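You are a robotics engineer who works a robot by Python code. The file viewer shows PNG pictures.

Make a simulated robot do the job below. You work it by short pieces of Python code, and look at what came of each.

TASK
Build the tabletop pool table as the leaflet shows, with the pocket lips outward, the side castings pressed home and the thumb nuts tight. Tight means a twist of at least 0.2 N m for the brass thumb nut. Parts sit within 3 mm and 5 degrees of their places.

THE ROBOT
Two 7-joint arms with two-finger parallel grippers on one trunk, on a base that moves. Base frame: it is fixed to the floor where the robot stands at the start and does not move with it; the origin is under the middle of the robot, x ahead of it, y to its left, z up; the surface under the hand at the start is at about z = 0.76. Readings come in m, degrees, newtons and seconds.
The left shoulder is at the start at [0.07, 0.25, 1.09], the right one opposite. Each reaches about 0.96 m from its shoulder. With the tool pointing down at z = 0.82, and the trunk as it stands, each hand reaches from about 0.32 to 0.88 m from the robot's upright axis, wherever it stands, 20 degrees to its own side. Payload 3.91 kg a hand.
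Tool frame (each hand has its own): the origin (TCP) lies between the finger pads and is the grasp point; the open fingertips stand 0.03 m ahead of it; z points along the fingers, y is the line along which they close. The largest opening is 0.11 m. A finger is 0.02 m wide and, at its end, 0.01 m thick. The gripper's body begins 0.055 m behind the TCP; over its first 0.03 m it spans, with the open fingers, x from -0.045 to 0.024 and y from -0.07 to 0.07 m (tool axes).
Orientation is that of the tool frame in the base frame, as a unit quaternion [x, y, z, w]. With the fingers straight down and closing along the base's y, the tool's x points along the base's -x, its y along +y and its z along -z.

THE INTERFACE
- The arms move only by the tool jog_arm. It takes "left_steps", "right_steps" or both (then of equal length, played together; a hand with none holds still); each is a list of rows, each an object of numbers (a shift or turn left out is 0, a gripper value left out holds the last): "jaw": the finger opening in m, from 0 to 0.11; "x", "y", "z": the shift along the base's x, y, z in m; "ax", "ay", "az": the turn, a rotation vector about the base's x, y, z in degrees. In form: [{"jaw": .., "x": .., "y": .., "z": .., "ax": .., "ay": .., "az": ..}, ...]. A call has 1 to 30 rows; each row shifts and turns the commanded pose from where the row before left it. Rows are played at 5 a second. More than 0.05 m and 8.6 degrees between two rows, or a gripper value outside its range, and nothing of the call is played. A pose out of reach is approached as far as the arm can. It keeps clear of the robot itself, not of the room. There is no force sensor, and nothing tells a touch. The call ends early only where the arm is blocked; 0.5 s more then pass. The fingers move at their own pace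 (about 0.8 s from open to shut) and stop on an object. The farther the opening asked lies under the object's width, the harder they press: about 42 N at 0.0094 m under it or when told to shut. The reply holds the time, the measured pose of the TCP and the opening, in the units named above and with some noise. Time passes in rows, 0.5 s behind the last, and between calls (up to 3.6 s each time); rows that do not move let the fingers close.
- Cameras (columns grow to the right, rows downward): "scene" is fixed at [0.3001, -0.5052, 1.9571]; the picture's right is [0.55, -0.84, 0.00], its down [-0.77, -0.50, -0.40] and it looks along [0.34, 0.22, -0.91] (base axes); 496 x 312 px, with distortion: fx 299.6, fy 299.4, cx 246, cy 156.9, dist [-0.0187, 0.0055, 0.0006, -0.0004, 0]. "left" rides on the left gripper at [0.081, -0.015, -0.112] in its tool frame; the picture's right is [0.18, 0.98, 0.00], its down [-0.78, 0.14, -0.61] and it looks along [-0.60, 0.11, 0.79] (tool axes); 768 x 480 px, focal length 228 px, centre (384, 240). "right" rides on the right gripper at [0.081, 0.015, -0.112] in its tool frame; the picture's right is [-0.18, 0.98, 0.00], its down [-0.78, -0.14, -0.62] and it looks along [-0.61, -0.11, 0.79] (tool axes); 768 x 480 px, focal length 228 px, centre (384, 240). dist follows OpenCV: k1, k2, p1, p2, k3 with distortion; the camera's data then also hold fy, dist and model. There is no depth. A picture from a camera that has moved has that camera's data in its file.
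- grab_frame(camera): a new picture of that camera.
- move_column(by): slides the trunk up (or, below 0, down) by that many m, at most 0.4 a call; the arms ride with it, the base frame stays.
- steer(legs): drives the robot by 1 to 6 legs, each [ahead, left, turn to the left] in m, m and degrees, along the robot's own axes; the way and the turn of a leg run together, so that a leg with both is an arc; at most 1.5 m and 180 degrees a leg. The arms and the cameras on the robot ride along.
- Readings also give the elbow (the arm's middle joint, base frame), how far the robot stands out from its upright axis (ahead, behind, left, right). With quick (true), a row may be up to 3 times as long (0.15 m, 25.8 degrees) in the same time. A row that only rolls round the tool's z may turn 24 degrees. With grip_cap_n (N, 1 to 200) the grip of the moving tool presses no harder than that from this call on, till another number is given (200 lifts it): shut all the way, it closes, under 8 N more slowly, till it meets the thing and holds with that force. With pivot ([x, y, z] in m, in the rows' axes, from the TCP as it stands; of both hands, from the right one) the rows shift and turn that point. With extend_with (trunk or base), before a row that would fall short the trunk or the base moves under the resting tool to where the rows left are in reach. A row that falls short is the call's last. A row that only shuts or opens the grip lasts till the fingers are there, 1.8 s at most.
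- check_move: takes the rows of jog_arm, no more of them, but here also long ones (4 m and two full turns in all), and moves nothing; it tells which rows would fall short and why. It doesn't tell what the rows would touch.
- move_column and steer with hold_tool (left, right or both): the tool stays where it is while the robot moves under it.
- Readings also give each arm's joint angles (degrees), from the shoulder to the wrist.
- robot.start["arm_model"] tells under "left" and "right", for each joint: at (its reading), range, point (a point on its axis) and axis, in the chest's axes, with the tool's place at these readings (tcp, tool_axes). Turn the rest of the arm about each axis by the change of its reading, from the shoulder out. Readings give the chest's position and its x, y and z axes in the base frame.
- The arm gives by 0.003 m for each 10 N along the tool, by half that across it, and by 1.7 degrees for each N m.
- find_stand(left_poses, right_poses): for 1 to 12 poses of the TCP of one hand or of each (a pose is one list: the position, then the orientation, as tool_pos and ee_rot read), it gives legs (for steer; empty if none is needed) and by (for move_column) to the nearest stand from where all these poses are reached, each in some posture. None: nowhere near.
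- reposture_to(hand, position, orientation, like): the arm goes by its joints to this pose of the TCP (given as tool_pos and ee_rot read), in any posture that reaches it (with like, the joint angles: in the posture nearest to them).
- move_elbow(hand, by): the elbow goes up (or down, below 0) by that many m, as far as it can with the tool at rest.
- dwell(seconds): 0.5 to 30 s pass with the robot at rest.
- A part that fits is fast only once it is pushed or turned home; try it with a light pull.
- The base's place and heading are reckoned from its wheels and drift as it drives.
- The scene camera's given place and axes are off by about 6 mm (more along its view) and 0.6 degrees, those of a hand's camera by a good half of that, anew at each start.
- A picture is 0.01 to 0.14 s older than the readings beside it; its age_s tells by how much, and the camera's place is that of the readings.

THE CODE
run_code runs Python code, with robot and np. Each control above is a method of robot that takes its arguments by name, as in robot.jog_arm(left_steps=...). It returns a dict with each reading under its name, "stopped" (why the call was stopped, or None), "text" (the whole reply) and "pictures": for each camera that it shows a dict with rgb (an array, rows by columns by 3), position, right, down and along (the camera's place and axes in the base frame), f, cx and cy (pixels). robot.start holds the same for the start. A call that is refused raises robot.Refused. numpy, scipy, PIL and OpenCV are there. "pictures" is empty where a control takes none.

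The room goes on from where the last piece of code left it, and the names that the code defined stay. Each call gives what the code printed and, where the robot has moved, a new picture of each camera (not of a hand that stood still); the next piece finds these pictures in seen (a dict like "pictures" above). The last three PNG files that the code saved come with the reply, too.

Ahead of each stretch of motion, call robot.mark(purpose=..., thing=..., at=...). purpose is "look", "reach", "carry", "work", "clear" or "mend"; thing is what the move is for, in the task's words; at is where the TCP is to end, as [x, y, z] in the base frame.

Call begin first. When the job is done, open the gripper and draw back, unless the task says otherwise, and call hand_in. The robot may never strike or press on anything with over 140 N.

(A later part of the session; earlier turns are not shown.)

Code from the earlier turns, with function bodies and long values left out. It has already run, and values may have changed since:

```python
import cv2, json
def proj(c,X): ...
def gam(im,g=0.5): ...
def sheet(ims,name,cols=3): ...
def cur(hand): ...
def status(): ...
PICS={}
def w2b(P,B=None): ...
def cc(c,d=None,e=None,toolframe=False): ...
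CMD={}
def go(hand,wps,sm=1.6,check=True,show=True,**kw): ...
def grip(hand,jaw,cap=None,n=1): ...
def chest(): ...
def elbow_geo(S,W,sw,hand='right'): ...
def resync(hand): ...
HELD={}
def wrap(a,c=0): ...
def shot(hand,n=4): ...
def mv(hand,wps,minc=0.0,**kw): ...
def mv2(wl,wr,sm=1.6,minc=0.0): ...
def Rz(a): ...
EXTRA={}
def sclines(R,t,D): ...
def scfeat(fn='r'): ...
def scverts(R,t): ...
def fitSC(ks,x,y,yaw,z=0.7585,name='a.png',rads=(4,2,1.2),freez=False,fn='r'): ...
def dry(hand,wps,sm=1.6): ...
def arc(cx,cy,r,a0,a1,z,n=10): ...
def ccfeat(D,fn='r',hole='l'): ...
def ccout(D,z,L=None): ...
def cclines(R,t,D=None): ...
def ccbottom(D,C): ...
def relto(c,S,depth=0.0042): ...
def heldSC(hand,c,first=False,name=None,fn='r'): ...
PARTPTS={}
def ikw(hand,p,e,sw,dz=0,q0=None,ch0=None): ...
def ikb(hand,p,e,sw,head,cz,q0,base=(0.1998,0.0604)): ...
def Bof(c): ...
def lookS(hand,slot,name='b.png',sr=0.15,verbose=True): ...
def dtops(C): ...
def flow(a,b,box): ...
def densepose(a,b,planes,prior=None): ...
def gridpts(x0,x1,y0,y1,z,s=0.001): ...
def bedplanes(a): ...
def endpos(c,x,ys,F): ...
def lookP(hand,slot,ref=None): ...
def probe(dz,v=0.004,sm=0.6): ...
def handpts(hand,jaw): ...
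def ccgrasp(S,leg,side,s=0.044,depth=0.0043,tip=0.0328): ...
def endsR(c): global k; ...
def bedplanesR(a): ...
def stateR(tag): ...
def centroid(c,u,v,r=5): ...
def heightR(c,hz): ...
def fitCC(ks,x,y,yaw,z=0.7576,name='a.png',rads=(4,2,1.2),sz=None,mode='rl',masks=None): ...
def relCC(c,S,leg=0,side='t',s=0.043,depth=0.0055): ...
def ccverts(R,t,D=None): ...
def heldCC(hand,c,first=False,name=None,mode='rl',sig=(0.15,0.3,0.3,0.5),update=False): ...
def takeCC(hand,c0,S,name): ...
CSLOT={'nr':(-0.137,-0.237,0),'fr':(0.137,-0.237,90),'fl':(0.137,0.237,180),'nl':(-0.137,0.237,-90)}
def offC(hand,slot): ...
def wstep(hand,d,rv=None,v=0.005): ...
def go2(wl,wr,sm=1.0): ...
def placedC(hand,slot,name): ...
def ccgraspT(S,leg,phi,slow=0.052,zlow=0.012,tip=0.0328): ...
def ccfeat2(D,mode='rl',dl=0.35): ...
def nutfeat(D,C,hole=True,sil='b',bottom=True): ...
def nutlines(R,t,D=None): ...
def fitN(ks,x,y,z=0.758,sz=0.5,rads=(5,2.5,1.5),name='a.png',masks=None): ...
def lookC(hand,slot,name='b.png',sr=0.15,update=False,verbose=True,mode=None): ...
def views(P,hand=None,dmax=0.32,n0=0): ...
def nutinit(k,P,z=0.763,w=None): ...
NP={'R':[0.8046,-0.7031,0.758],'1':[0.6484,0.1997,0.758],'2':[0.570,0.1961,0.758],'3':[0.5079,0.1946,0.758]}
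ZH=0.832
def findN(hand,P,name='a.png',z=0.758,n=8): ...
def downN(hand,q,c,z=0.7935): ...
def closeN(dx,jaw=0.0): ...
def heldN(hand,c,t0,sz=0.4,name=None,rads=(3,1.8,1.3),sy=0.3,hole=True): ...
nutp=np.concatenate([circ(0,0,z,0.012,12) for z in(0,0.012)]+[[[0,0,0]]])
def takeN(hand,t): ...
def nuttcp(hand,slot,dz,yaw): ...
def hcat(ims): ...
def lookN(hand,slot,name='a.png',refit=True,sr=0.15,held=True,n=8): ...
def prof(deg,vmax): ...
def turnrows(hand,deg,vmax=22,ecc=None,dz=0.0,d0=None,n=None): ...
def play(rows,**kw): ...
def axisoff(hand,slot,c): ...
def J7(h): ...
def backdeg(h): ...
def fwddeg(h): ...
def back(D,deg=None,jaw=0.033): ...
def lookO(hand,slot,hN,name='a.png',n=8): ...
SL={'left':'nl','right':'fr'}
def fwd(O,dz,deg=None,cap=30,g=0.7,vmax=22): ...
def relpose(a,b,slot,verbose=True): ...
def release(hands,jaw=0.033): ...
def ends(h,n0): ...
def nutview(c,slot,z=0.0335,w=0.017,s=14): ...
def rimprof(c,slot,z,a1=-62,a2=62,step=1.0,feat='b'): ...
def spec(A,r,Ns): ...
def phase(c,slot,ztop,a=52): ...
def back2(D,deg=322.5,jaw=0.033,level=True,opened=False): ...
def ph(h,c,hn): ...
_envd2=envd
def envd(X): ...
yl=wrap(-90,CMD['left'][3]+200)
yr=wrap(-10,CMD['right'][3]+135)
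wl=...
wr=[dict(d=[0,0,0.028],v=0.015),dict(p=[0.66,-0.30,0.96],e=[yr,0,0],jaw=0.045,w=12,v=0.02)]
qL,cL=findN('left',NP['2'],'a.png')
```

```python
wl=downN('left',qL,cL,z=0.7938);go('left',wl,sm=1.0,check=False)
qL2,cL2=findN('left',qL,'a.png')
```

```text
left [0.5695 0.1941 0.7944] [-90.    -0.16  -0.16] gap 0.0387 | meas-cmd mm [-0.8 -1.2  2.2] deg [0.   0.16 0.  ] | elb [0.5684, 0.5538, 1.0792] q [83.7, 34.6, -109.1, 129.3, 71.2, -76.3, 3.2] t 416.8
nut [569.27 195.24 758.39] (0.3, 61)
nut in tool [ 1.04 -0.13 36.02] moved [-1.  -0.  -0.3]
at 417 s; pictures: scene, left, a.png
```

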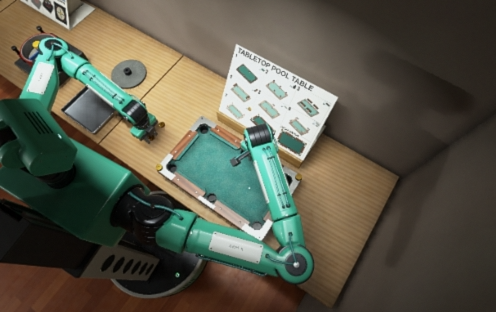

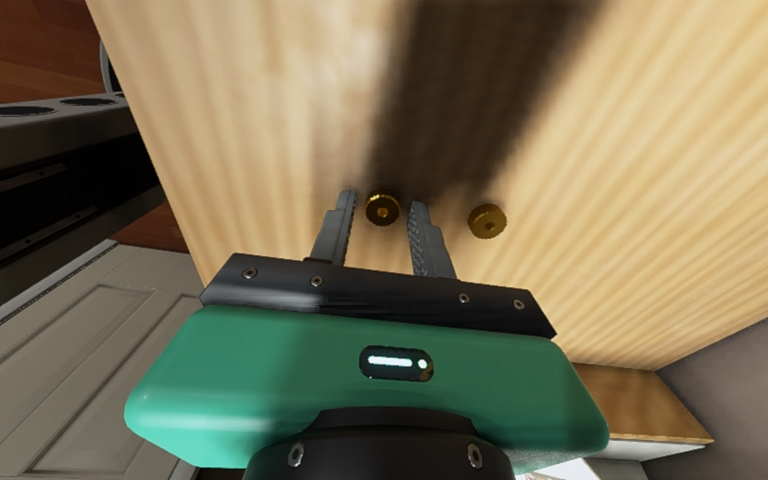

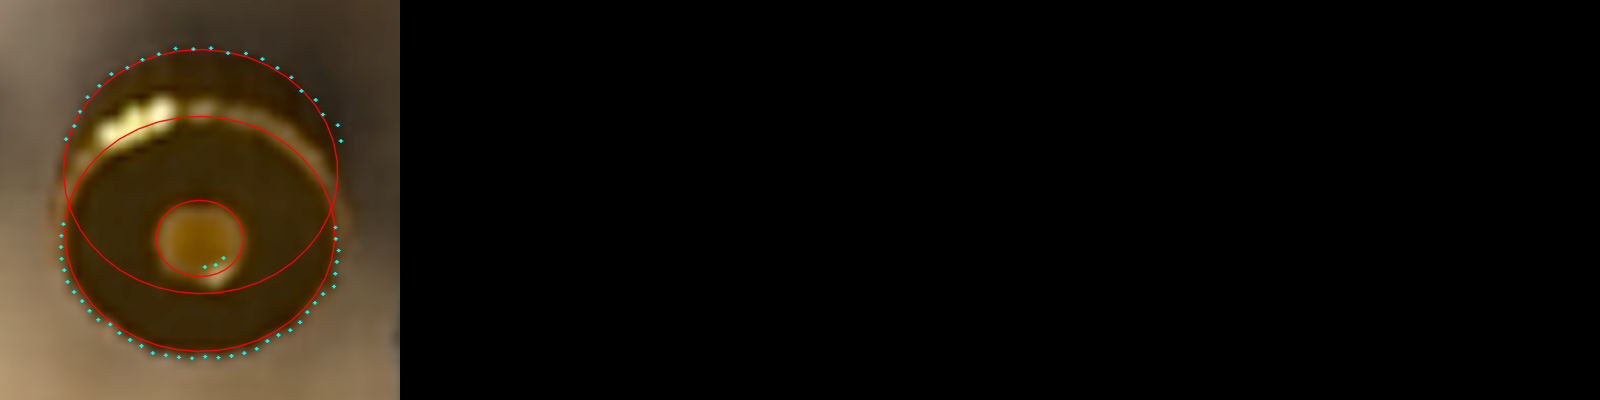

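```python
grip('left',0.0)
cL3=shot('left',10);tL,i1=heldN('left',cL3,np.array([0.001,-0.0001,0.036]),name='a.png')
takeN('left',[tL[0]-(0.036-tL[2])*0.55,-0.00015,0.036]);print(HELD['left']['t']);SL['left']='fl'
pl=nuttcp('left','fl',0.039,82);resync('left')
wl=[dict(d=[0,0,0.03],v=0.02),dict(p=[0.63,0.15,0.90],e=[-30,0,0],w=8.3),dict(p=[0.72,0.045,0.928],e=[45,0,0],w=8.3),dict(p=pl+[0,0,0.012],e=[82,0,0],w=8.3),dict(p=pl,v=0.008)]
a=dry('left',wl)
```

```text
left [0.5694 0.1942 0.7946] [-90.     0.08  -0.08] gap 0.0228 | meas-cmd mm [-0.9 -1.1  2.4] deg [-0.24  0.08  0.  ] | elb [0.5657, 0.5534, 1.0791] q [83.7, 34.7, -109.1, 129.4, 71.0, -76.2, 3.2] t 417.3
left nut in hand [ 1.21 -0.05 35.5 ] (0.24, 37)
[ 0.00093914 -0.00015     0.036     ]
clear: {'tip-bench': (3.6, 0), 'part-bench': (0.6, 0), 'part-stud': (5.0, 26), 'tip-stud': (8.0, 26), 'part-cast': (18.0, 26)} of 27
26 every row is in reach
at 417 s; pictures: scene, left, a.png
```

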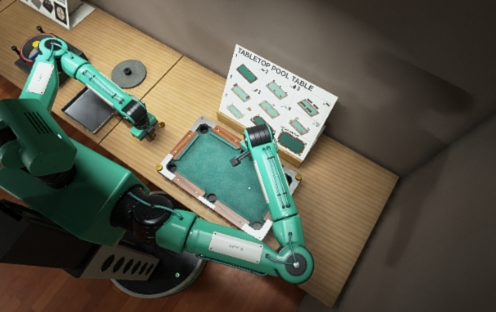

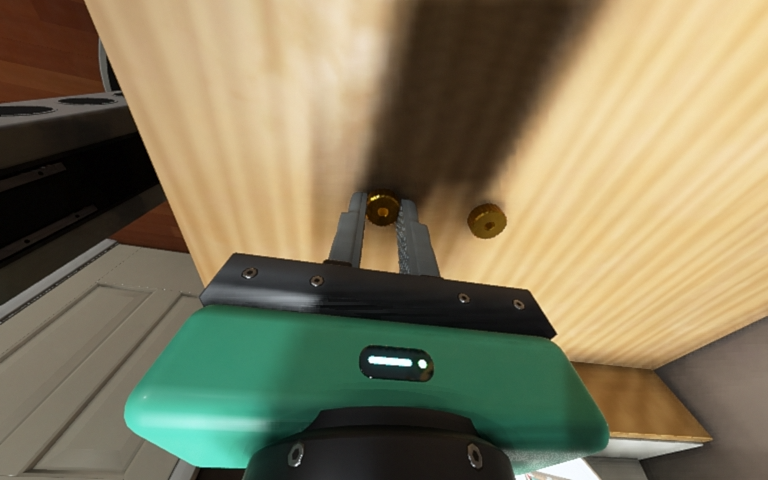

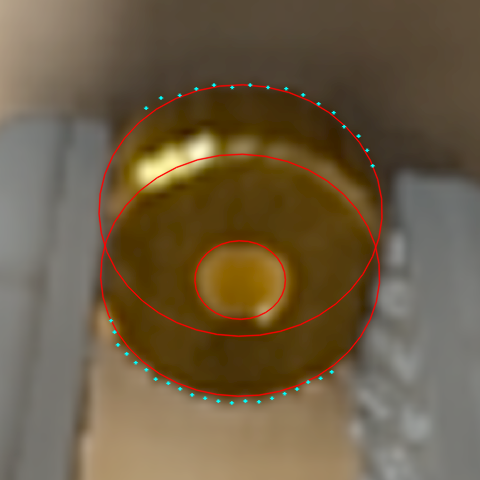

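```python
pl=nuttcp('left','fl',0.041,82);wl[-2]['p']=pl+[0,0,0.011];wl[-1]['p']=pl
robot.mark(purpose='carry',thing='brass thumb nut',at=[float(v) for v in pl-[0,0,0.014]])
mv('left',wl)
dl,cL4=lookN('left','fl','a.png')
```

```text
clear: {'tip-bench': (3.6, 0), 'part-bench': (0.6, 0), 'part-stud': (7.0, 26), 'tip-stud': (10.0, 26)} of 27
left [0.738  0.0243 0.906 ] [81.97 -0.02  0.32] gap 0.0228 | meas-cmd mm [-0.1 -0.5  1. ] deg [ 0.02  0.32 -0.03] | elb [0.643, 0.3828, 1.1304] q [90.6, 8.3, -94.7, 91.9, 90.6, -85.2, 160.7] t 422.8
left nut in hand [ 0.66  0.08 35.94] (0.22, 48)
loc 199 [ 0.03 -0.05  0.01] [-0.2  -0.22  0.33] sd [0.11 0.17 0.3 ] mad 0.24 
left nut-stud [-0.5  -0.66 42.3 ] tilt [81.98  0.02  0.28] J7 160.7
at 423 s; pictures: scene, left, a.png
```

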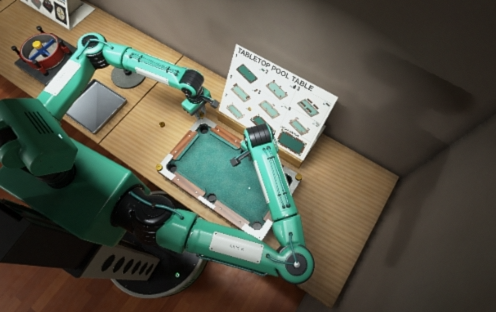

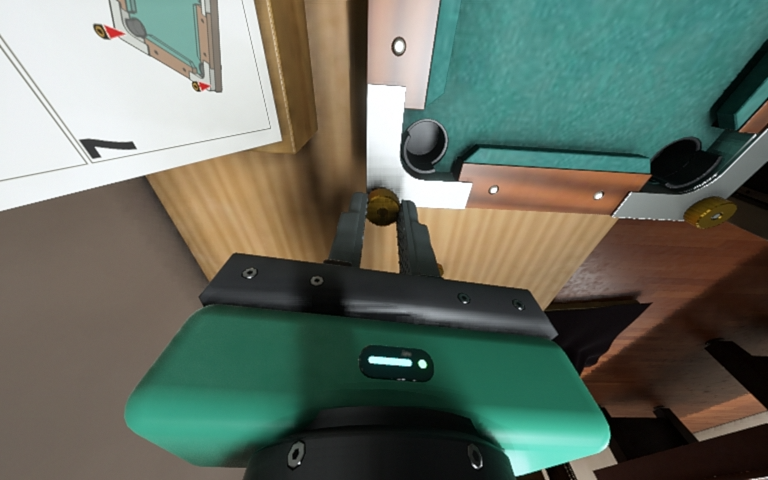

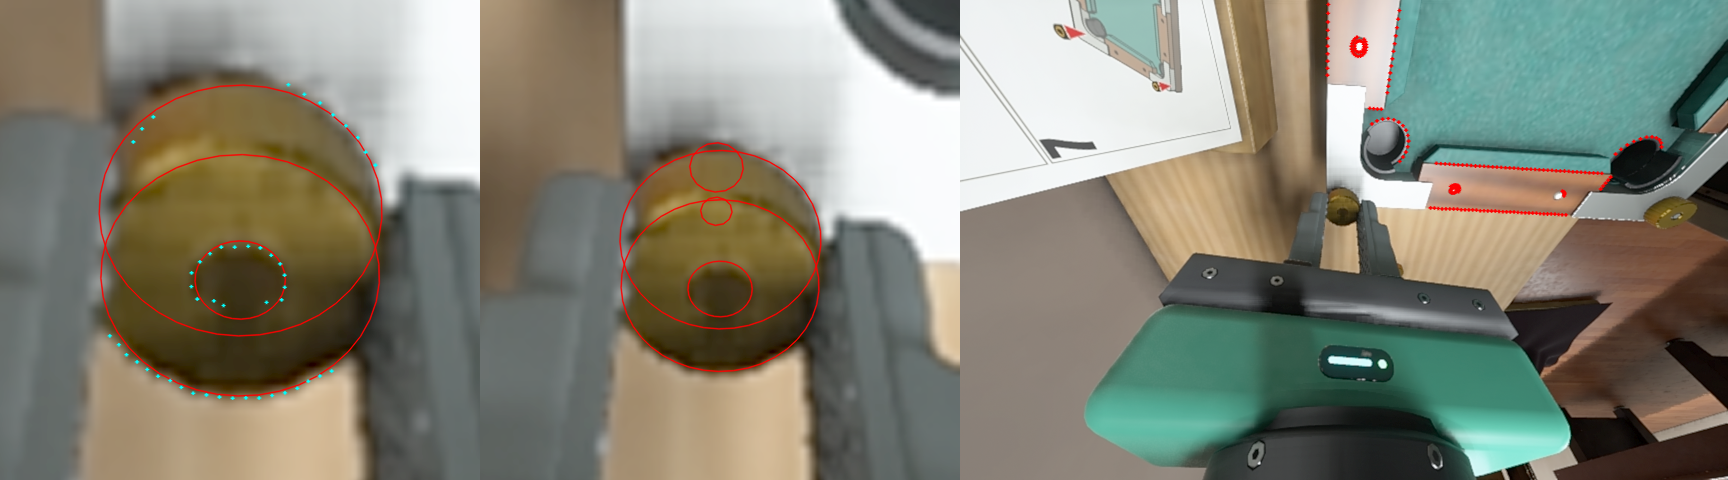

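```python
resync('left')
go('left',[dict(d=[0.0004,0.0005,-0.005],v=0.004),dict(d=[0,0,0.0352-dl[2]-0.0],v=0.003)],sm=1.0,check=False)
dl,cL4=lookN('left','fl',None)
```

```text
left [0.7383 0.0243 0.8936] [81.97 -0.02  0.32] gap 0.0228 | meas-cmd mm [-0.1 -0.5 -0.3] deg [-0.  0.  0.] | elb [0.6464, 0.3834, 1.1208] q [89.6, 8.1, -95.3, 91.5, 89.6, -84.5, 160.5] t 423.9
left nut in hand [ 1.08 -0.09 35.52] (0.21, 49)
loc 204 [0.05 0.05 0.08] [-0.02 -0.01  0.22] sd [0.09 0.14 0.26] mad 0.17 
left nut-stud [-0.08 -0.44 29.79] tilt [82.06  0.02  0.38] J7 160.5
at 424 s; pictures: scene, left
```

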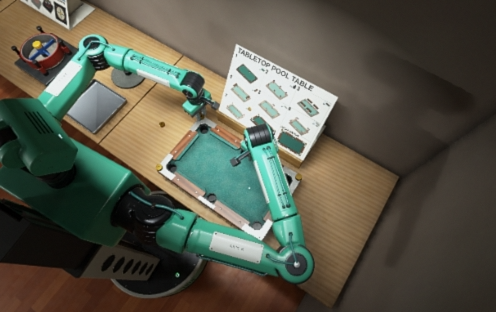

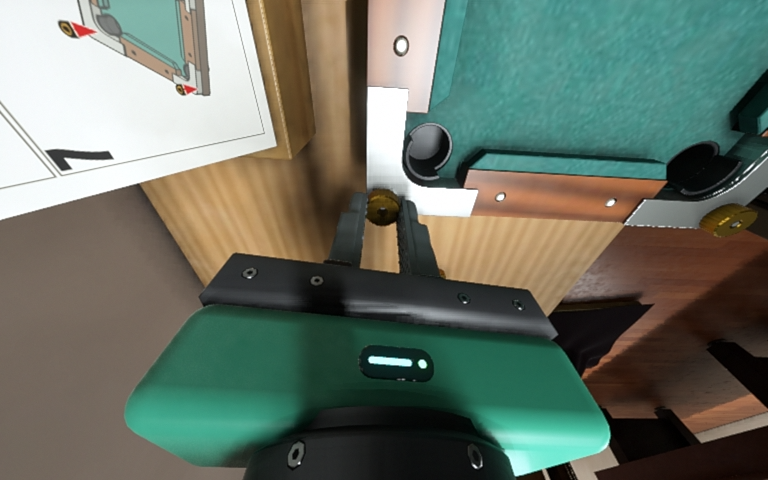

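```python
robot.mark(purpose='work',thing='brass thumb nut',at=[0.738,0.024,0.884])
dz=0.0242-dl[2]
play({'left':[dict(y=0.0001,z=float(dz/3))]*3+turnrows('left',-322.5,20,ecc=HELD['left']['t']-[0,-0.00015,0])})
dl,cL4=lookN('left','fl','a.png');oL=axisoff('left','fl',cL4);print(oL*1e3)
```

```text
left [0.7378 0.0249 0.8877] [119.33   0.04   0.16] gap 0.0226 q [90.2, 8.1, -96.9, 91.5, 90.1, -83.0, -161.9]
left nut in hand [ 0.5   0.11 35.98] (0.2, 40)
loc 248 [-0.05  0.08  0.14] [ 0.36 -0.38  2.14] sd [0.12 0.15 0.31] mad 0.24 
left nut-stud [ 0.46 -0.1  25.81] tilt [119.47   0.04   0.25] J7 -161.9
[ 0.02007449  0.72307641 61.81341169]
at 429 s; pictures: scene, left, a.png
```

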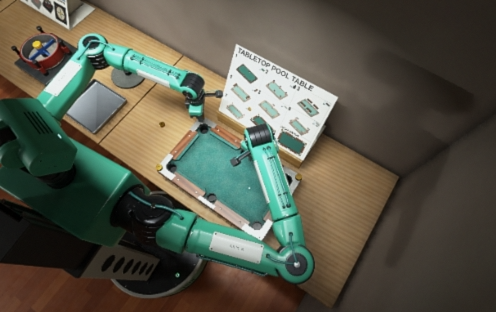

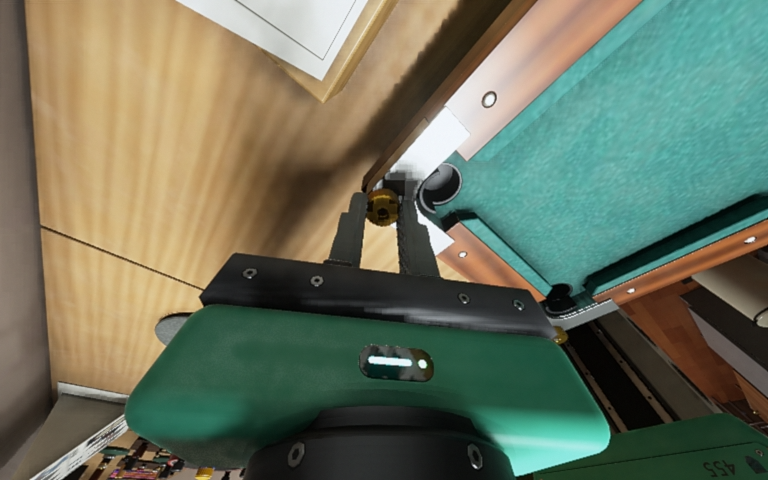

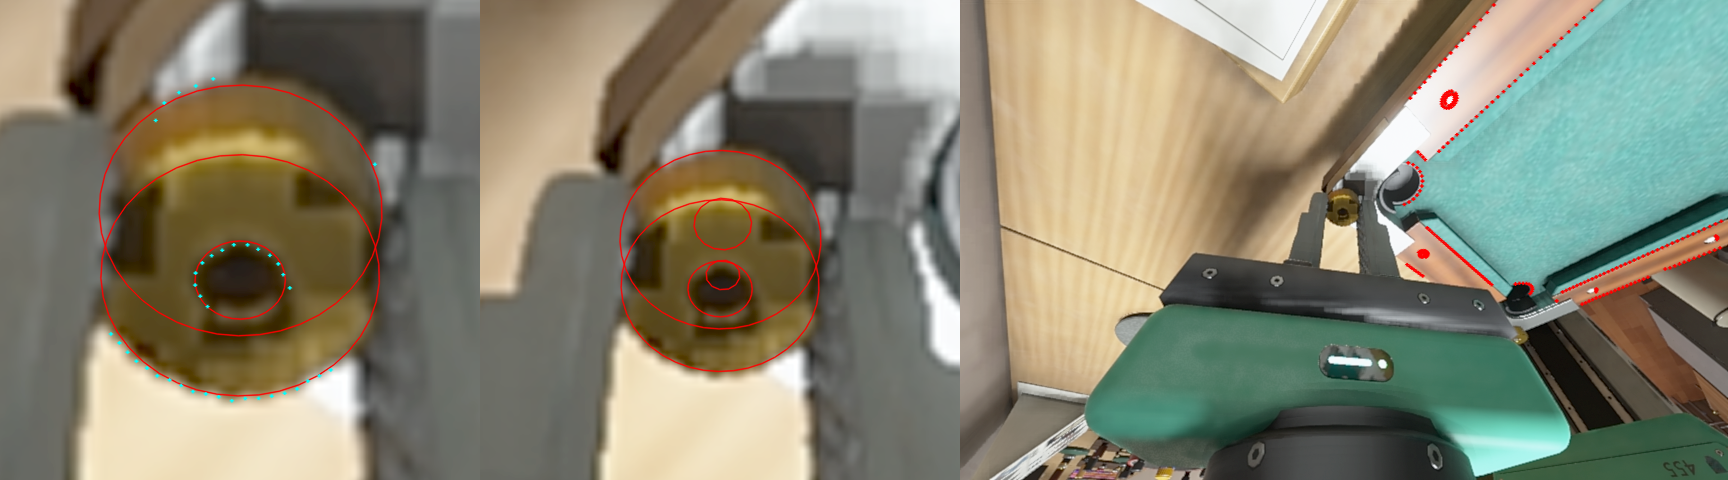

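```python
def cycle(h,o,hn,ztop,zcmd=None,deg=322.5,name=None,cap=200):
    z0=o[2] if zcmd is None else zcmd
    back2({h:[-o[0]*.6,-o[1]*.6,float(np.clip(ztop-z0,-0.003,0.001))]},deg=deg)
    o,n,c=lookO(h,SL[h],hn,None)
    fwd({h:o},{h:float(np.clip(ztop-0.0009-o[2],-0.0012,0.0))},g=0.5,deg={h:-deg},cap=cap)
    o,n,c=lookO(h,SL[h],hn-0.0009,name);ph(h,c,hn-0.0009);return o,n,c
oL,nL,c=cycle('left',oL,0.0256,0.0585,zcmd=0.0602)
oL,nL,c=cycle('left',oL,0.0247,0.0576)
oL,nL,c=cycle('left',oL,0.0238,0.0567,name='a.png')
```

```text
left [0.7369 0.0256 0.885 ] [81.97  0.01 -0.16] gap 0.0336 q [89.1, 8.2, -96.4, 92.1, 88.4, -83.4, 161.4]
loc 204 [ 0.07 -0.09  0.18] [-0.49 -0.94 -0.1 ] sd [0.09 0.14 0.26] mad 0.24 
left axis-stud, tcp height [-1.46  0.84 56.87] nut [-0.05 -0.   25.41] (0.17, 44) e [82.15  0.1  -0.24] J7 161.4
left [0.7368 0.0245 0.884 ] [119.33   0.1    0.06] gap 0.0227 q [90.1, 8.0, -96.9, 91.7, 89.8, -83.0, -161.7]
left turned -322.5 yaw deficit -0.14
loc 227 [-0.01  0.    0.27] [ 1.84 -0.85  1.8 ] sd [0.12 0.13 0.31] mad 0.24 
left axis-stud, tcp height [ 0.57 -0.08 57.77] nut [ 0.01  0.01 24.51] (0.19, 37) e [119.6    0.09   0.06] J7 -161.7
    left knurl world 13.0 hand 13.4 amp 0.24 res 0.12 r 11.82
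left [0.7385 0.0235 0.8853] [82.13  0.16  0.01] gap 0.0327 q [89.9, 8.0, -96.3, 91.6, 89.4, -83.8, 161.0]
loc 205 [ 0.12 -0.11 -0.02] [0.04 0.57 0.49] sd [0.09 0.14 0.27] mad 0.25 
left axis-stud, tcp height [ 0.61  0.36 57.76] nut [-0.02 -0.01 24.4 ] (0.32, 49) e [82.12  0.29 -0.09] J7 161.0
left [0.7376 0.0237 0.8843] [119.33  -0.04  -0.16] gap 0.0231 q [90.5, 8.0, -96.7, 91.8, 89.9, -83.2, -161.6]
left turned -322.5 yaw deficit -0.3
loc 230 [ 0.01 -0.04  0.14] [ 0.9  -0.18  1.37] sd [0.12 0.14 0.31] mad 0.25 
left axis-stud, tcp height [ 0.58 -0.21 57.64] nut [ 0.01  0.01 23.72] (0.13, 38) e [119.47  -0.05  -0.19] J7 -161.6
    left knurl world 5.0 hand 5.5 amp 0.19 res 0.14 r 11.97
left [0.7378 0.0244 0.8812] [82.3  -0.14 -0.33] gap 0.0328 q [88.9, 8.2, -96.1, 91.8, 88.4, -83.5, 161.2]
loc 199 [0.07 0.15 0.04] [-0.51 -0.22  1.54] sd [0.08 0.12 0.24] mad 0.17 
left axis-stud, tcp height [-0.62  0.28 54.71] nut [-0.04 -0.01 23.69] (0.21, 38) e [82.33 -0.09 -0.18] J7 161.2
left [0.7385 0.024  0.8814] [119.23   0.04   0.16] gap 0.0229 q [89.9, 8.0, -96.9, 91.6, 89.7, -82.8, -161.9]
left turned -322.5 yaw deficit -0.58
loc 218 [-0.03 -0.02  0.14] [ 0.41 -0.85  1.75] sd [0.12 0.14 0.31] mad 0.22 
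left axis-stud, tcp height [ 0.82 -0.64 55.12] nut [ 0.03  0.01 22.78] (0.13, 39) e [119.37   0.01   0.15] J7 -161.9
    left knurl world 11.7 hand 12.3 amp 0.18 res 0.13 r 11.87
at 454 s; pictures: scene, left, a.png
```

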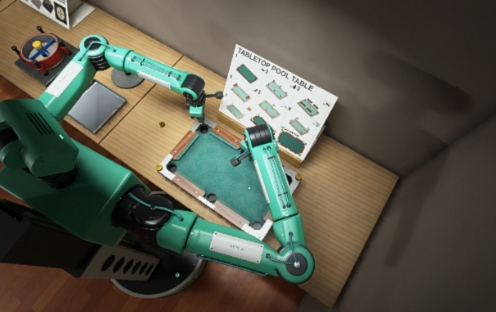

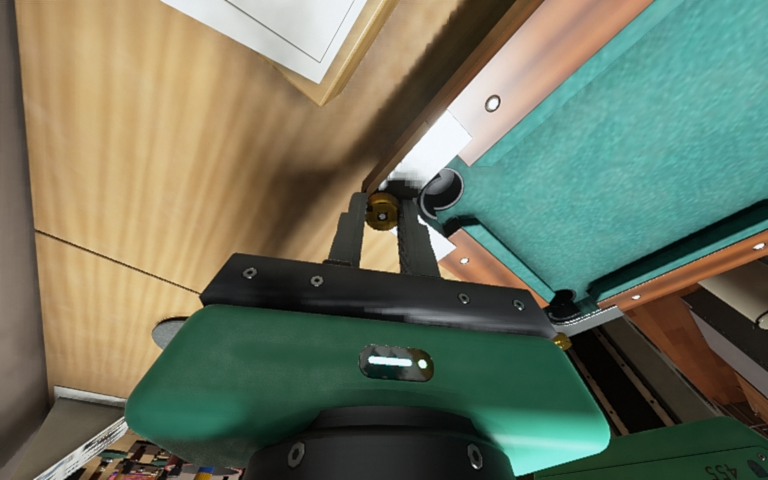

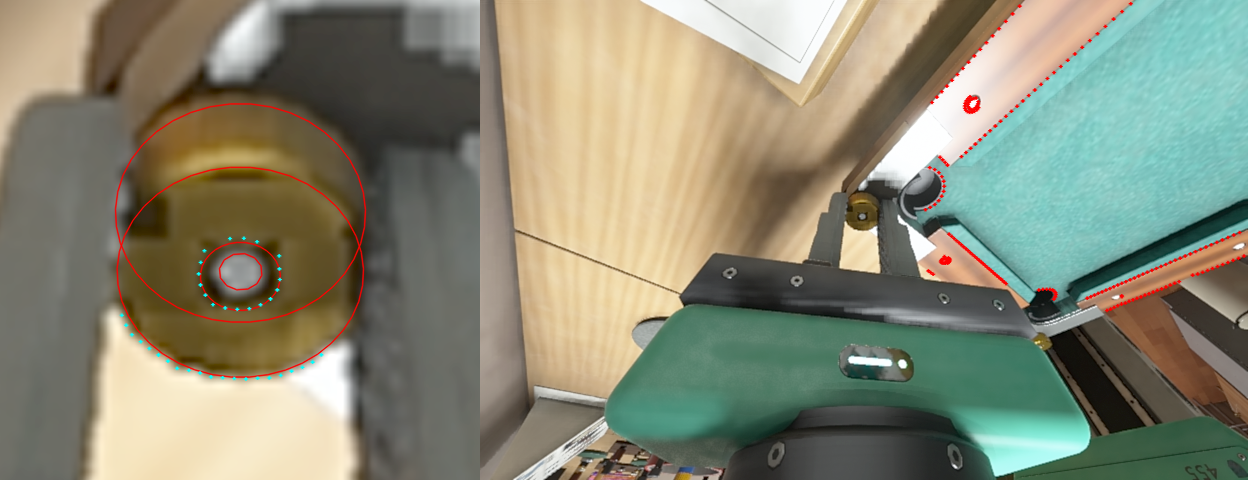

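```python
def finish(h,o,hn,deg=180):
    back2({h:[-o[0]*.6,-o[1]*.6,float(np.clip(0.0562-o[2],-0.002,0.001))]},deg=deg)
    o,n,c=lookO(h,SL[h],hn,None);p,R=cur(h);ax=-R.apply([0,0,1])
    tail=[11,8,6,4,3,2,1.5];m=deg-sum(tail)-8;k=int(np.ceil(m/16));P=[8]+[m/k]*k+tail
    rows=[dict(x=float(-0.5*o[0]),y=float(-0.5*o[1]),jaw=0.029),{'jaw':0.0}]+[dict(ax=float(-a*ax[0]),ay=float(-a*ax[1]),az=float(-a*ax[2])) for a in P]
    play({h:rows},grip_cap_n=200)
    o,n,c=lookO(h,SL[h],hn-0.0002,None);ph(h,c,hn-0.0002);return o,n,c
oL,nL,c=finish('left',oL,0.0228)
tq=release(['left']);oL,nL,c=lookO('left','fl',0.0225,'a.png')
```

```text
left [0.7388 0.025  0.8832] [-60.26  -0.35  -0.07] gap 0.0329 q [90.4, 7.9, -96.8, 91.4, 90.3, -83.5, 18.4]
loc 176 [ 0.33  0.19 -0.08] [-0.39  0.24  1.33] sd [0.13 0.14 0.36] mad 0.12 
left axis-stud, tcp height [-0.1   1.66 56.5 ] nut [ 0.02  0.03 22.89] (0.21, 52) e [-60.34  -0.74  -0.07] J7 18.4
left [0.7369 0.0237 0.8819] [120.1    0.63  -0.17] gap 0.0227 q [90.0, 7.7, -96.2, 91.3, 89.7, -84.3, -161.0]
loc 233 [-0.1   0.09  0.12] [ 1.52 -0.08  2.47] sd [0.12 0.14 0.29] mad 0.24 
left axis-stud, tcp height [ 0.26  0.15 56.35] nut [ 0.02  0.02 22.85] (0.15, 38) e [120.22   0.59  -0.04] J7 -161.0
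    left knurl world 11.5 hand 11.2 amp 0.15 res 0.15 r 12.25
left [0.7373 0.0229 0.8833] [119.49   0.73  -0.11] gap 0.0326 q [90.0, 7.6, -96.2, 91.3, 89.8, -84.4, -161.6]
left J7 -161.0 -161.6 rel rot [ 0.056  0.068 -0.538] shift [-0.56 -0.17  0.71] n 13509 cost 0.33 | loc [ 0.12  0.04 -0.64 -0.31 -0.49  1.02]
   twist ~ 0.32 N m
loc 231 [-0.02  0.03  0.09] [0.85 0.18 2.14] sd [0.12 0.15 0.32] mad 0.28 
left axis-stud, tcp height [-0.02 -0.33 57.41] nut [ 0.04  0.04 22.53] (0.18, 52) e [119.58   0.72  -0.07] J7 -161.6
at 463 s; pictures: scene, left, a.png
```

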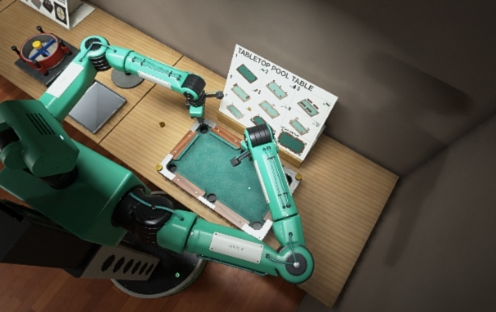

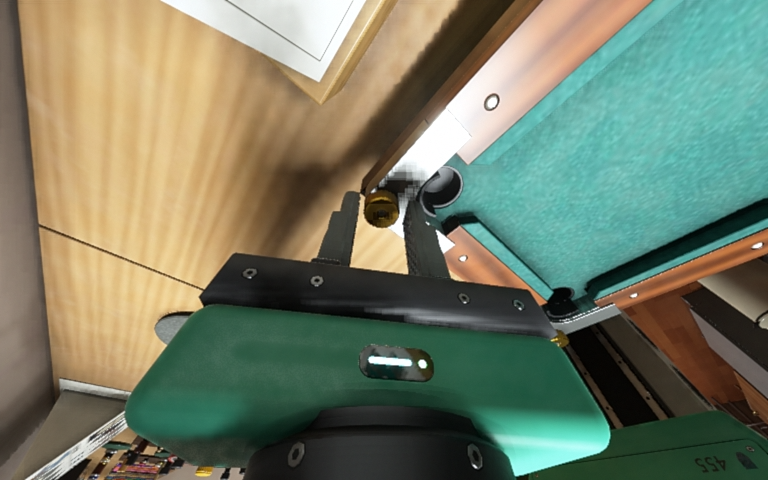

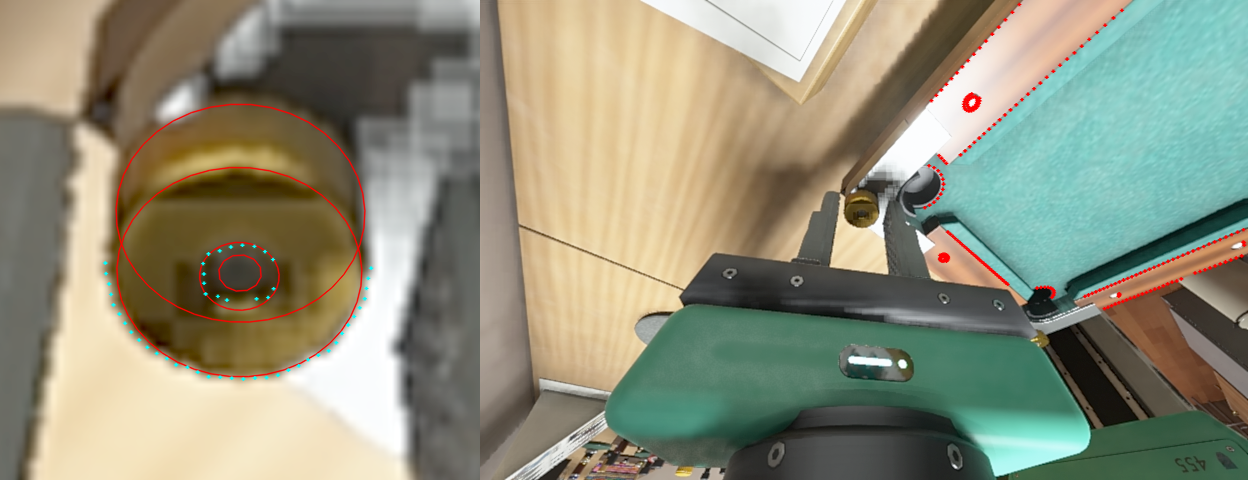

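```python
PARTPTS['left']=None;EXTRA['nutfl']=dict(verts=[nutp*[1.04,1.04,1.08]+[CSLOT['fl'][0],CSLOT['fl'][1],0.021]])
for c in(cL,cL2):
    k=cc(c);p0=nutinit(k,np.r_[NP['1'][:2],0.764],0.764);q1=fitN([k],p0[0],p0[1],0.758,sz=0.3,name=None)
NP['1']=[0.6482,0.1990,0.758]
resync('left');resync('right');print(CMD['left'],CMD['right'])
yl=wrap(-170,CMD['left'][3]+60)
wl=[dict(d=[0,0,0.028],v=0.015),dict(p=[0.725,0.18,0.97],e=[yl-40,0,0],jaw=0.05),dict(p=[0.68,0.47,1.02],e=[yl,0,0])]
wr=[dict(p=[0.650,0.08,0.94],e=[70,0,0],v=0.028),dict(p=[0.6482,0.197,0.88],e=[88,0,0],v=0.03),dict(p=[0.6482,0.199,ZH],e=[90,0,0],v=0.02)]
a=dry('left',wl);b=dry('right',wr)
print(robot.check_move(right_steps=b[0][:29]+[dict(z=-0.04)])['text'][:400])
for i in range(0,max(len(a[1]),len(b[1])),2): print(i,a[1][min(i,len(a[1])-1)][:4].round(2),b[1][min(i,len(b[1])-1)][:4].round(2))
```

```text
nut [648.36 197.36 758.37] (0.2, 75)
nut [647.36 197.17 758.62] (0.25, 77)
[   0.7373    0.0229    0.8833 -240.51      0.73     -0.11      0.033 ] [ 0.6602 -0.2981  0.9589 -9.76   -0.14    0.33    0.045 ]
clear: {'tip-stud': (10.9, 0), 'tip-cast': (1.1, 0), 'tip-nut': (2.8, 0), 'finger-stud': (17.2, 0), 'finger-nut': (13.1, 0)} of 17
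16 every row is in reach
clear: {} of 23
22 right hand would fall short: row 12, 13, 14, 15, 16, 17, 18, 19, 20 (row 12: the arm would meet the other arm; short by 0.009 m and 2.0 degrees; the last pose is in reach with the trunk moved by 0.05 m; with extend_with the robot looks for a place from which the rows are in reach)
right hand would fall short: row 12, 13, 14, 15, 16, 17, 18, 19, 20 (row 12: the arm would meet the other arm; short by 0.009 m and 2.0 degrees; another posture of the arm reaches the last pose; with extend_with the robot looks for a place from which the rows are in reach)
0 [   0.74    0.02    0.88 -240.51] [ 0.66 -0.3   0.96 -9.76]
2 [   0.74    0.02    0.9  -240.5 ] [ 0.66 -0.26  0.96 -2.73]
4 [   0.73    0.06    0.93 -232.44] [ 0.66 -0.21  0.95  9.01]
6 [   0.73    0.14    0.95 -218.73] [ 0.66 -0.15  0.95 20.76]
8 [   0.72    0.21    0.97 -206.33] [ 0.65 -0.1   0.95 32.51]
10 [   0.71    0.28    0.99 -196.16] [ 0.65 -0.04  0.95 44.25]
12 [   0.7     0.35    1.   -186.01] [ 0.65  0.01  0.94 56.  ]
14 [   0.69    0.43    1.01 -175.85] [ 0.65  0.07  0.94 67.64]
16 [   0.68    0.47    1.02 -170.  ] [ 0.65  0.12  0.92 76.61]
18 [   0.68    0.47    1.02 -170.  ] [ 0.65  0.18  0.89 84.79]
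20 [   0.68    0.47    1.02 -170.  ] [ 0.65  0.2   0.86 89.01]
22 [   0.68    0.47    1.02 -170.  ] [ 0.65  0.2   0.83 90.  ]
at 463 s; pictures: scene
```

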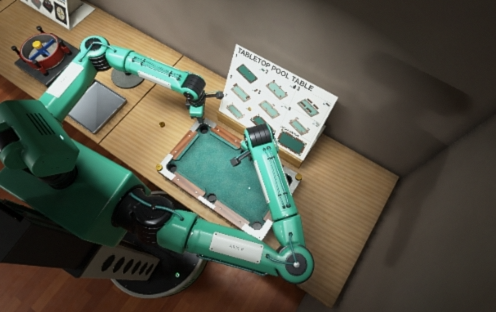

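```python
for w in wr[1:]: w['p'][1]-=0.0012
robot.mark(purpose='reach',thing='last brass thumb nut',at=[0.6482,0.1978,0.7935])
mv2(wl,wr)
qR,cR=findN('right',np.array([0.6482,0.1978,0.758]),'a.png');status()
```

```text
clear: {'tip-stud': (10.9, 0), 'tip-cast': (1.1, 0), 'tip-nut': (2.8, 0), 'finger-stud': (17.2, 0), 'finger-nut': (13.1, 0)} of 17
clear: {} of 23
left [0.6808 0.4722 1.0211] [-169.9     0.02    0.23] gap 0.0498 | meas-cmd mm [0.8 2.2 1.1] deg [-0.23 -0.02  0.1 ] | elb [0.3805, 0.6905, 1.1581] q [103.6, 68.2, -91.9, 112.2, 98.8, -97.7, -130.2] t 468.8
right [0.6497 0.1984 0.8315] [89.68 -0.16 -0.  ] gap 0.0447 | meas-cmd mm [ 1.5  0.6 -0.5] deg [-0.16  0.   -0.32] | elb [0.6821, -0.1713, 1.0303] q [77.3, 5.7, -91.3, 99.3, 76.9, -89.6, 8.8] t 468.8
nut [649.11 198.47 758.58] (0.3, 78)
nut in tool [-0.28  0.59 72.92] moved [0.9 0.7 0.6]
left [0.6808 0.4722 1.0211] [-169.9     0.02    0.23] gap 0.0498 q [103.6, 68.2, -91.9, 112.2, 98.8, -97.7, -130.2] elb [0.3805, 0.6905, 1.1581]
right [0.6497 0.1984 0.8315] [89.68 -0.16 -0.  ] gap 0.0447 q [77.3, 5.7, -91.3, 99.3, 76.9, -89.6, 8.8] elb [0.6821, -0.1713, 1.0303]
t 468.8 chest [0.204, 0.0607, 1.119] base [0.2012, 0.0613, 4.8] out [0.618, 0.29, 0.69, 0.324]
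at 469 s; pictures: scene, right, left, a.png
```

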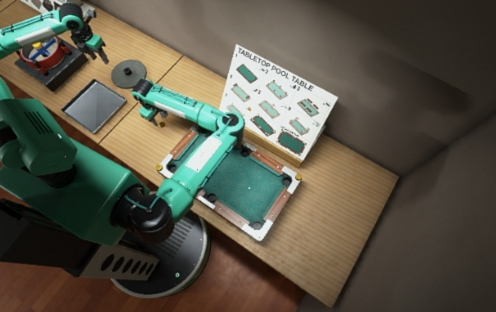

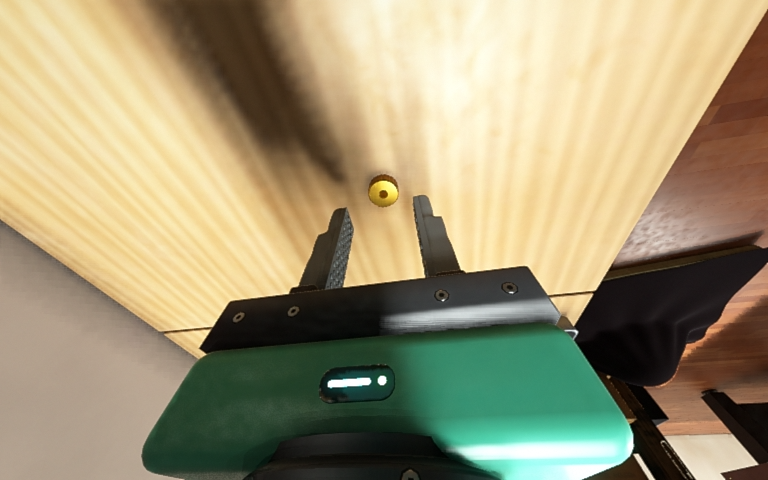

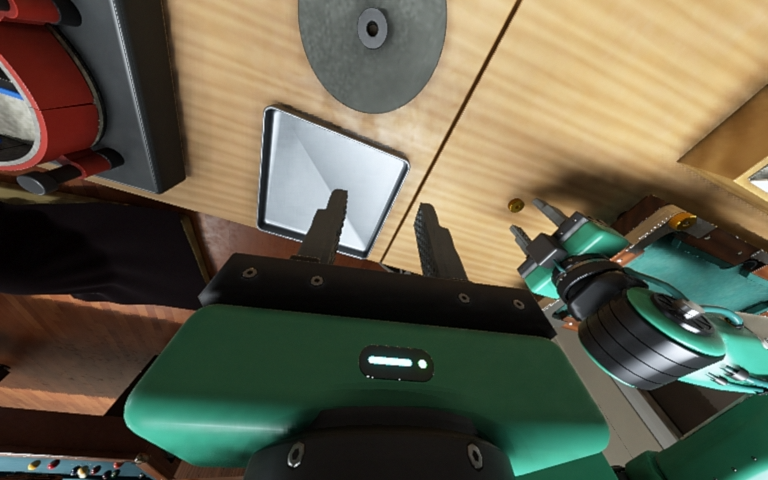

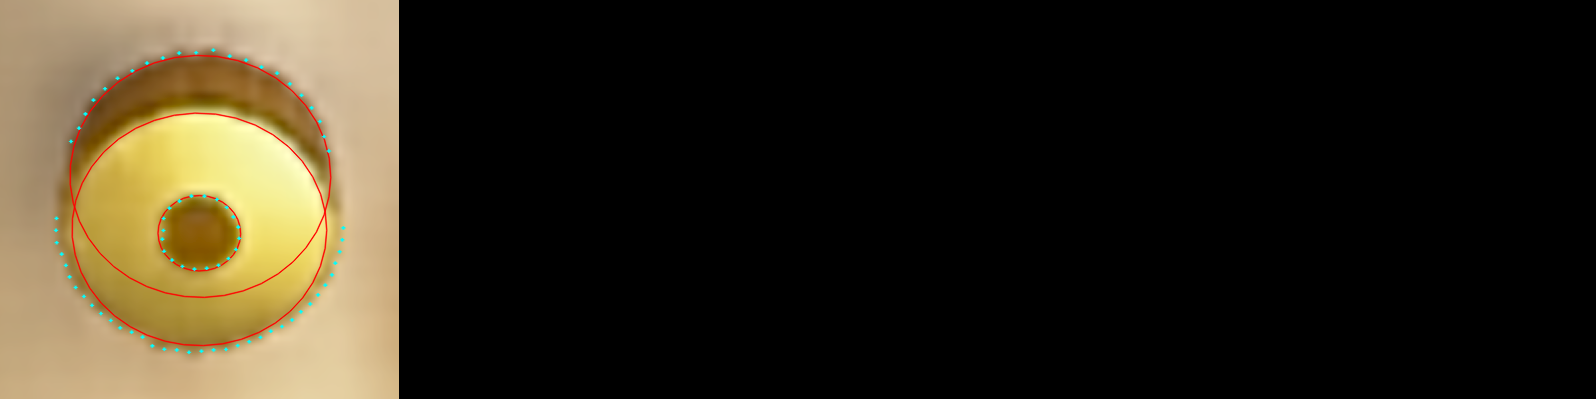

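```python
wr=downN('right',qR,cR,z=0.7935);go('right',wr,sm=1.0,check=False)
qR2,cR2=findN('right',qR,'a.png')
```

```text
right [0.6469 0.1976 0.7943] [89.68 -0.24 -0.08] gap 0.0376 | meas-cmd mm [-1.7 -0.9  1. ] deg [-0.08 -0.08 -0.  ] | elb [0.6764, -0.1691, 1.0121] q [74.4, 5.7, -93.7, 98.0, 73.6, -87.2, 8.3] t 470.4
nut [648.   198.21 758.38] (0.29, 68)
nut in tool [-0.77 -1.05 35.92] moved [-1.1 -0.3 -0.2]
at 470 s; pictures: scene, right, a.png
```

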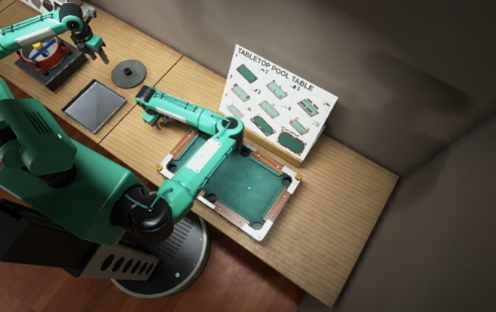

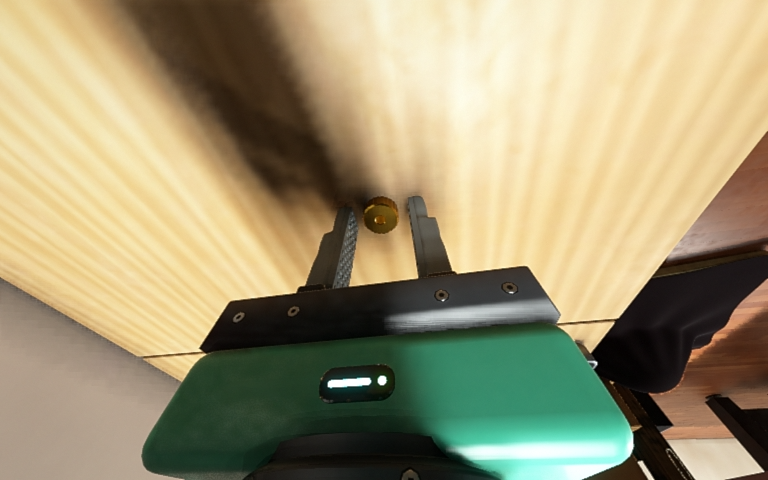

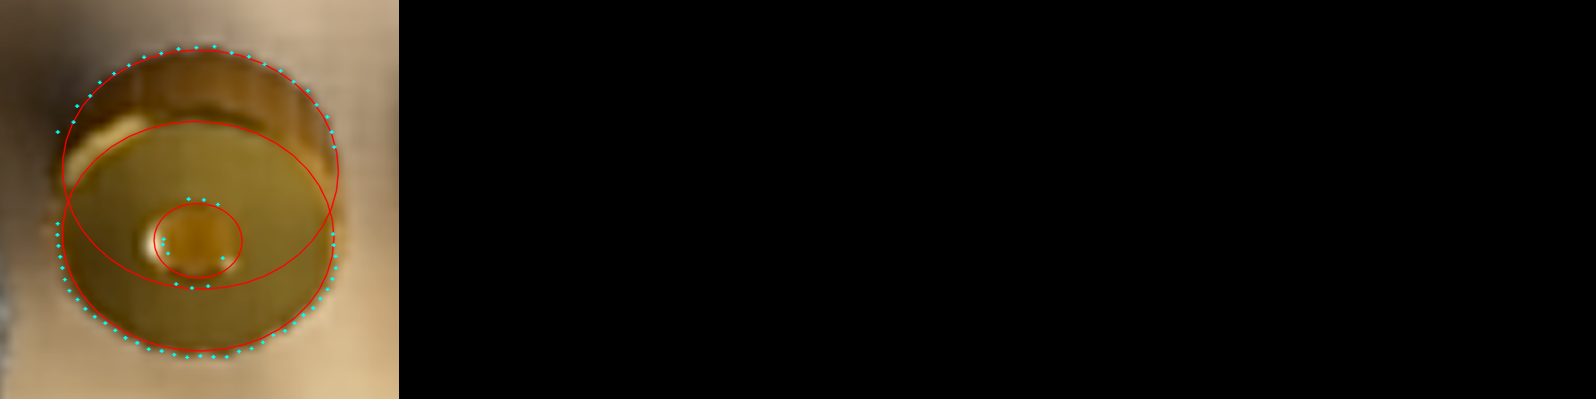

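```python
grip('right',0.0)
cR3=shot('right',10);tR,i1=heldN('right',cR3,np.array([-0.0008,-0.0005,0.036]),name='a.png')
takeN('right',[tR[0]-(0.036-tR[2])*0.55,-0.00055,0.036]);print(HELD['right']['t']);SL['right']='nr'
pr=nuttcp('right','nr',0.041,177);resync('right');print(CMD['right'])
wr=[dict(d=[0,0,0.03],v=0.02),dict(p=[0.645,0.14,0.915],e=[95,0,0]),dict(p=[0.63,-0.12,0.935],e=[120,0,0]),dict(p=[0.575,-0.37,0.935],e=[155,0,0]),dict(p=pr+[0,0,0.014],e=[177,0,0],v=0.025),dict(p=pr,v=0.008)]
a=dry('right',wr)
for s in a[1][18::2]:
    print(s[:4].round(3),[np.round(elbow_geo(chest()+Rz(4.8).apply([0.066,-0.25,0]),s[:3]+[0,0,0.19],sw,'right'),3) for sw in(75,100)])
print([(n,c['tool'][0],c['q']) for n,c in PICS.items() if c.get('cam')=='right' and 'tool' in c and c['q'][1]>100 and c['q'][3]>125][-4:])
```

```text
right [0.6469 0.1979 0.7945] [89.68 -0.24 -0.08] gap 0.0232 | meas-cmd mm [-1.7 -0.6  1.2] deg [-0.08 -0.08 -0.  ] | elb [0.6733, -0.1743, 1.0132] q [74.4, 5.6, -93.7, 97.9, 73.7, -87.3, 8.3] t 471.0
right nut in hand [-0.19 -0.08 35.66] (0.2, 45)
[-0.00037249 -0.00055     0.036     ]
[ 0.6469  0.1979  0.7945 89.68   -0.24   -0.08    0.    ]
clear: {'tip-bench': (3.4, 0), 'part-bench': (0.4, 0), 'elbow-rail': (46.6, 0), 'elbow-door': (26.5, 20), 'tip-stud': (10.0, 27), 'part-stud': (7.0, 27)} of 28
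27 every row is in reach
[  0.578  -0.351   0.935 152.403] [array([ 0.297, -0.574,  1.033]), array([ 0.292, -0.578,  1.183])]
[  0.544  -0.389   0.931 160.686] [array([ 0.233, -0.569,  1.03 ]), array([ 0.228, -0.573,  1.181])]
[  0.503  -0.415   0.925 168.152] [array([ 0.171, -0.554,  1.026]), array([ 0.167, -0.559,  1.178])]
[  0.463  -0.439   0.92  175.353] [array([ 0.115, -0.529,  1.022]), array([ 0.112, -0.537,  1.174])]
[  0.454  -0.445   0.907 177.   ] [array([ 0.101, -0.52 ,  1.015]), array([ 0.101, -0.532,  1.166])]
Traceback (most recent call last):
  File "code256", line 9, in <module>
    print([(n,c['tool'][0],c['q']) for n,c in PICS.items() if c.get('cam')=='right' and 'tool' in c and c['q'][1]>100 and c['q'][3]>125][-4:])
                                                                                                        ~^^^^^
KeyError: 'q'
at 471 s; pictures: scene, right, a.png
```

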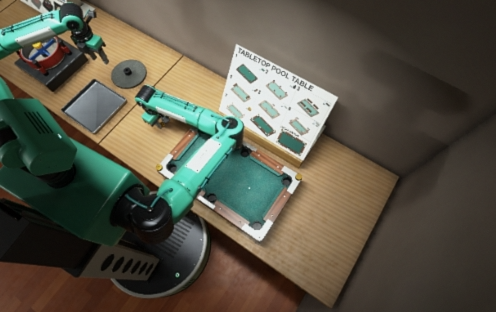

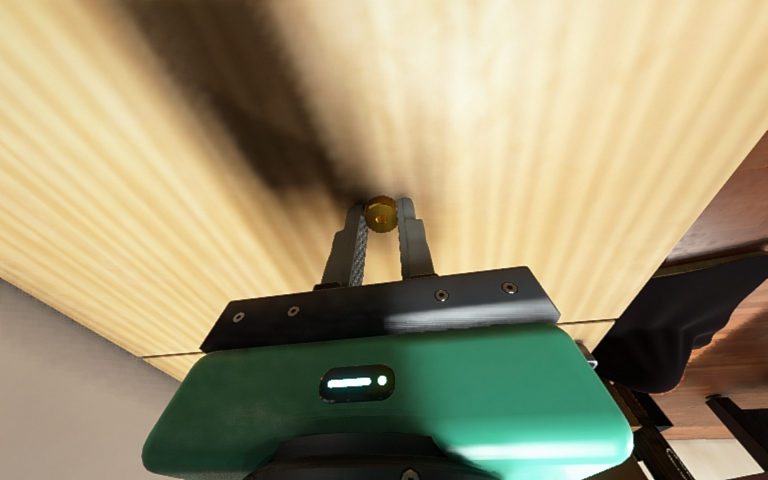

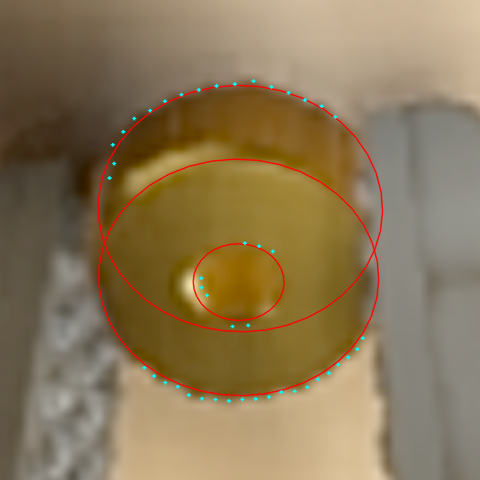

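```python
print([(n,c['tool'][0].tolist(),c['q']) for n,c in PICS.items() if c.get('cam')=='right' and 'q' in c and c['q'][1]>100 and c['q'][3]>120][-3:])
print([(n,c['tool'][0].tolist(),c['q']) for n,c in PICS.items() if n in('R105','R110','R112','R113','R114')])
```

```text
[('R23', [0.4809, -0.4169, 0.8637], [25.2, 112.1, -83.6, 132.1, 57.1, -21.0, 11.4]), ('R24', [0.482, -0.4166, 0.9141], [22.1, 119.5, -77.1, 135.7, 71.2, -20.3, 1.0]), ('R108', [0.497, -0.4447, 0.9198], [37.8, 100.7, -90.0, 122.6, 64.5, -42.5, -140.2])]
[('R105', [0.8056, -0.5202, 0.8357], [50.3, 61.5, -78.7, 60.1, 85.7, -60.1, -87.2]), ('R110', [0.4975, -0.4454, 0.902], [36.8, 98.5, -90.8, 120.9, 62.6, -41.4, -139.1]), ('R112', [0.4991, -0.4456, 0.8784], [35.5, 95.6, -91.9, 118.2, 60.1, -39.5, -137.2]), ('R113', [0.4976, -0.4455, 0.876], [35.3, 95.4, -92.0, 117.8, 60.0, -39.2, -137.2]), ('R114', [0.8882, -0.6937, 1.069], [67.8, 68.3, -69.9, 44.0, 90.5, -62.5, -15.7])]
at 471 s; pictures: none, as the robot has not moved
```

```python
ims=[]
for n in('R119','L117','L119','L120'):
    k=cc(PICS[n]);im=gam(k['rgb'],0.6).copy()
    for P,col in(([0.205,-0.675],(255,0,0)),([0.205,-0.64],(255,255,0))):
        X=np.c_[np.tile(P,(60,1)),np.linspace(0,1.3,60)];X=X[(X-k['position'])@k['along']>0.05]
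        for u in proj(k,X): cv2.circle(im,(int(u[0]),int(u[1])),1,col,-1)
    ims.append(im)
sheet(ims,'a.png',2)
```

```text
at 471 s; pictures: a.png
```

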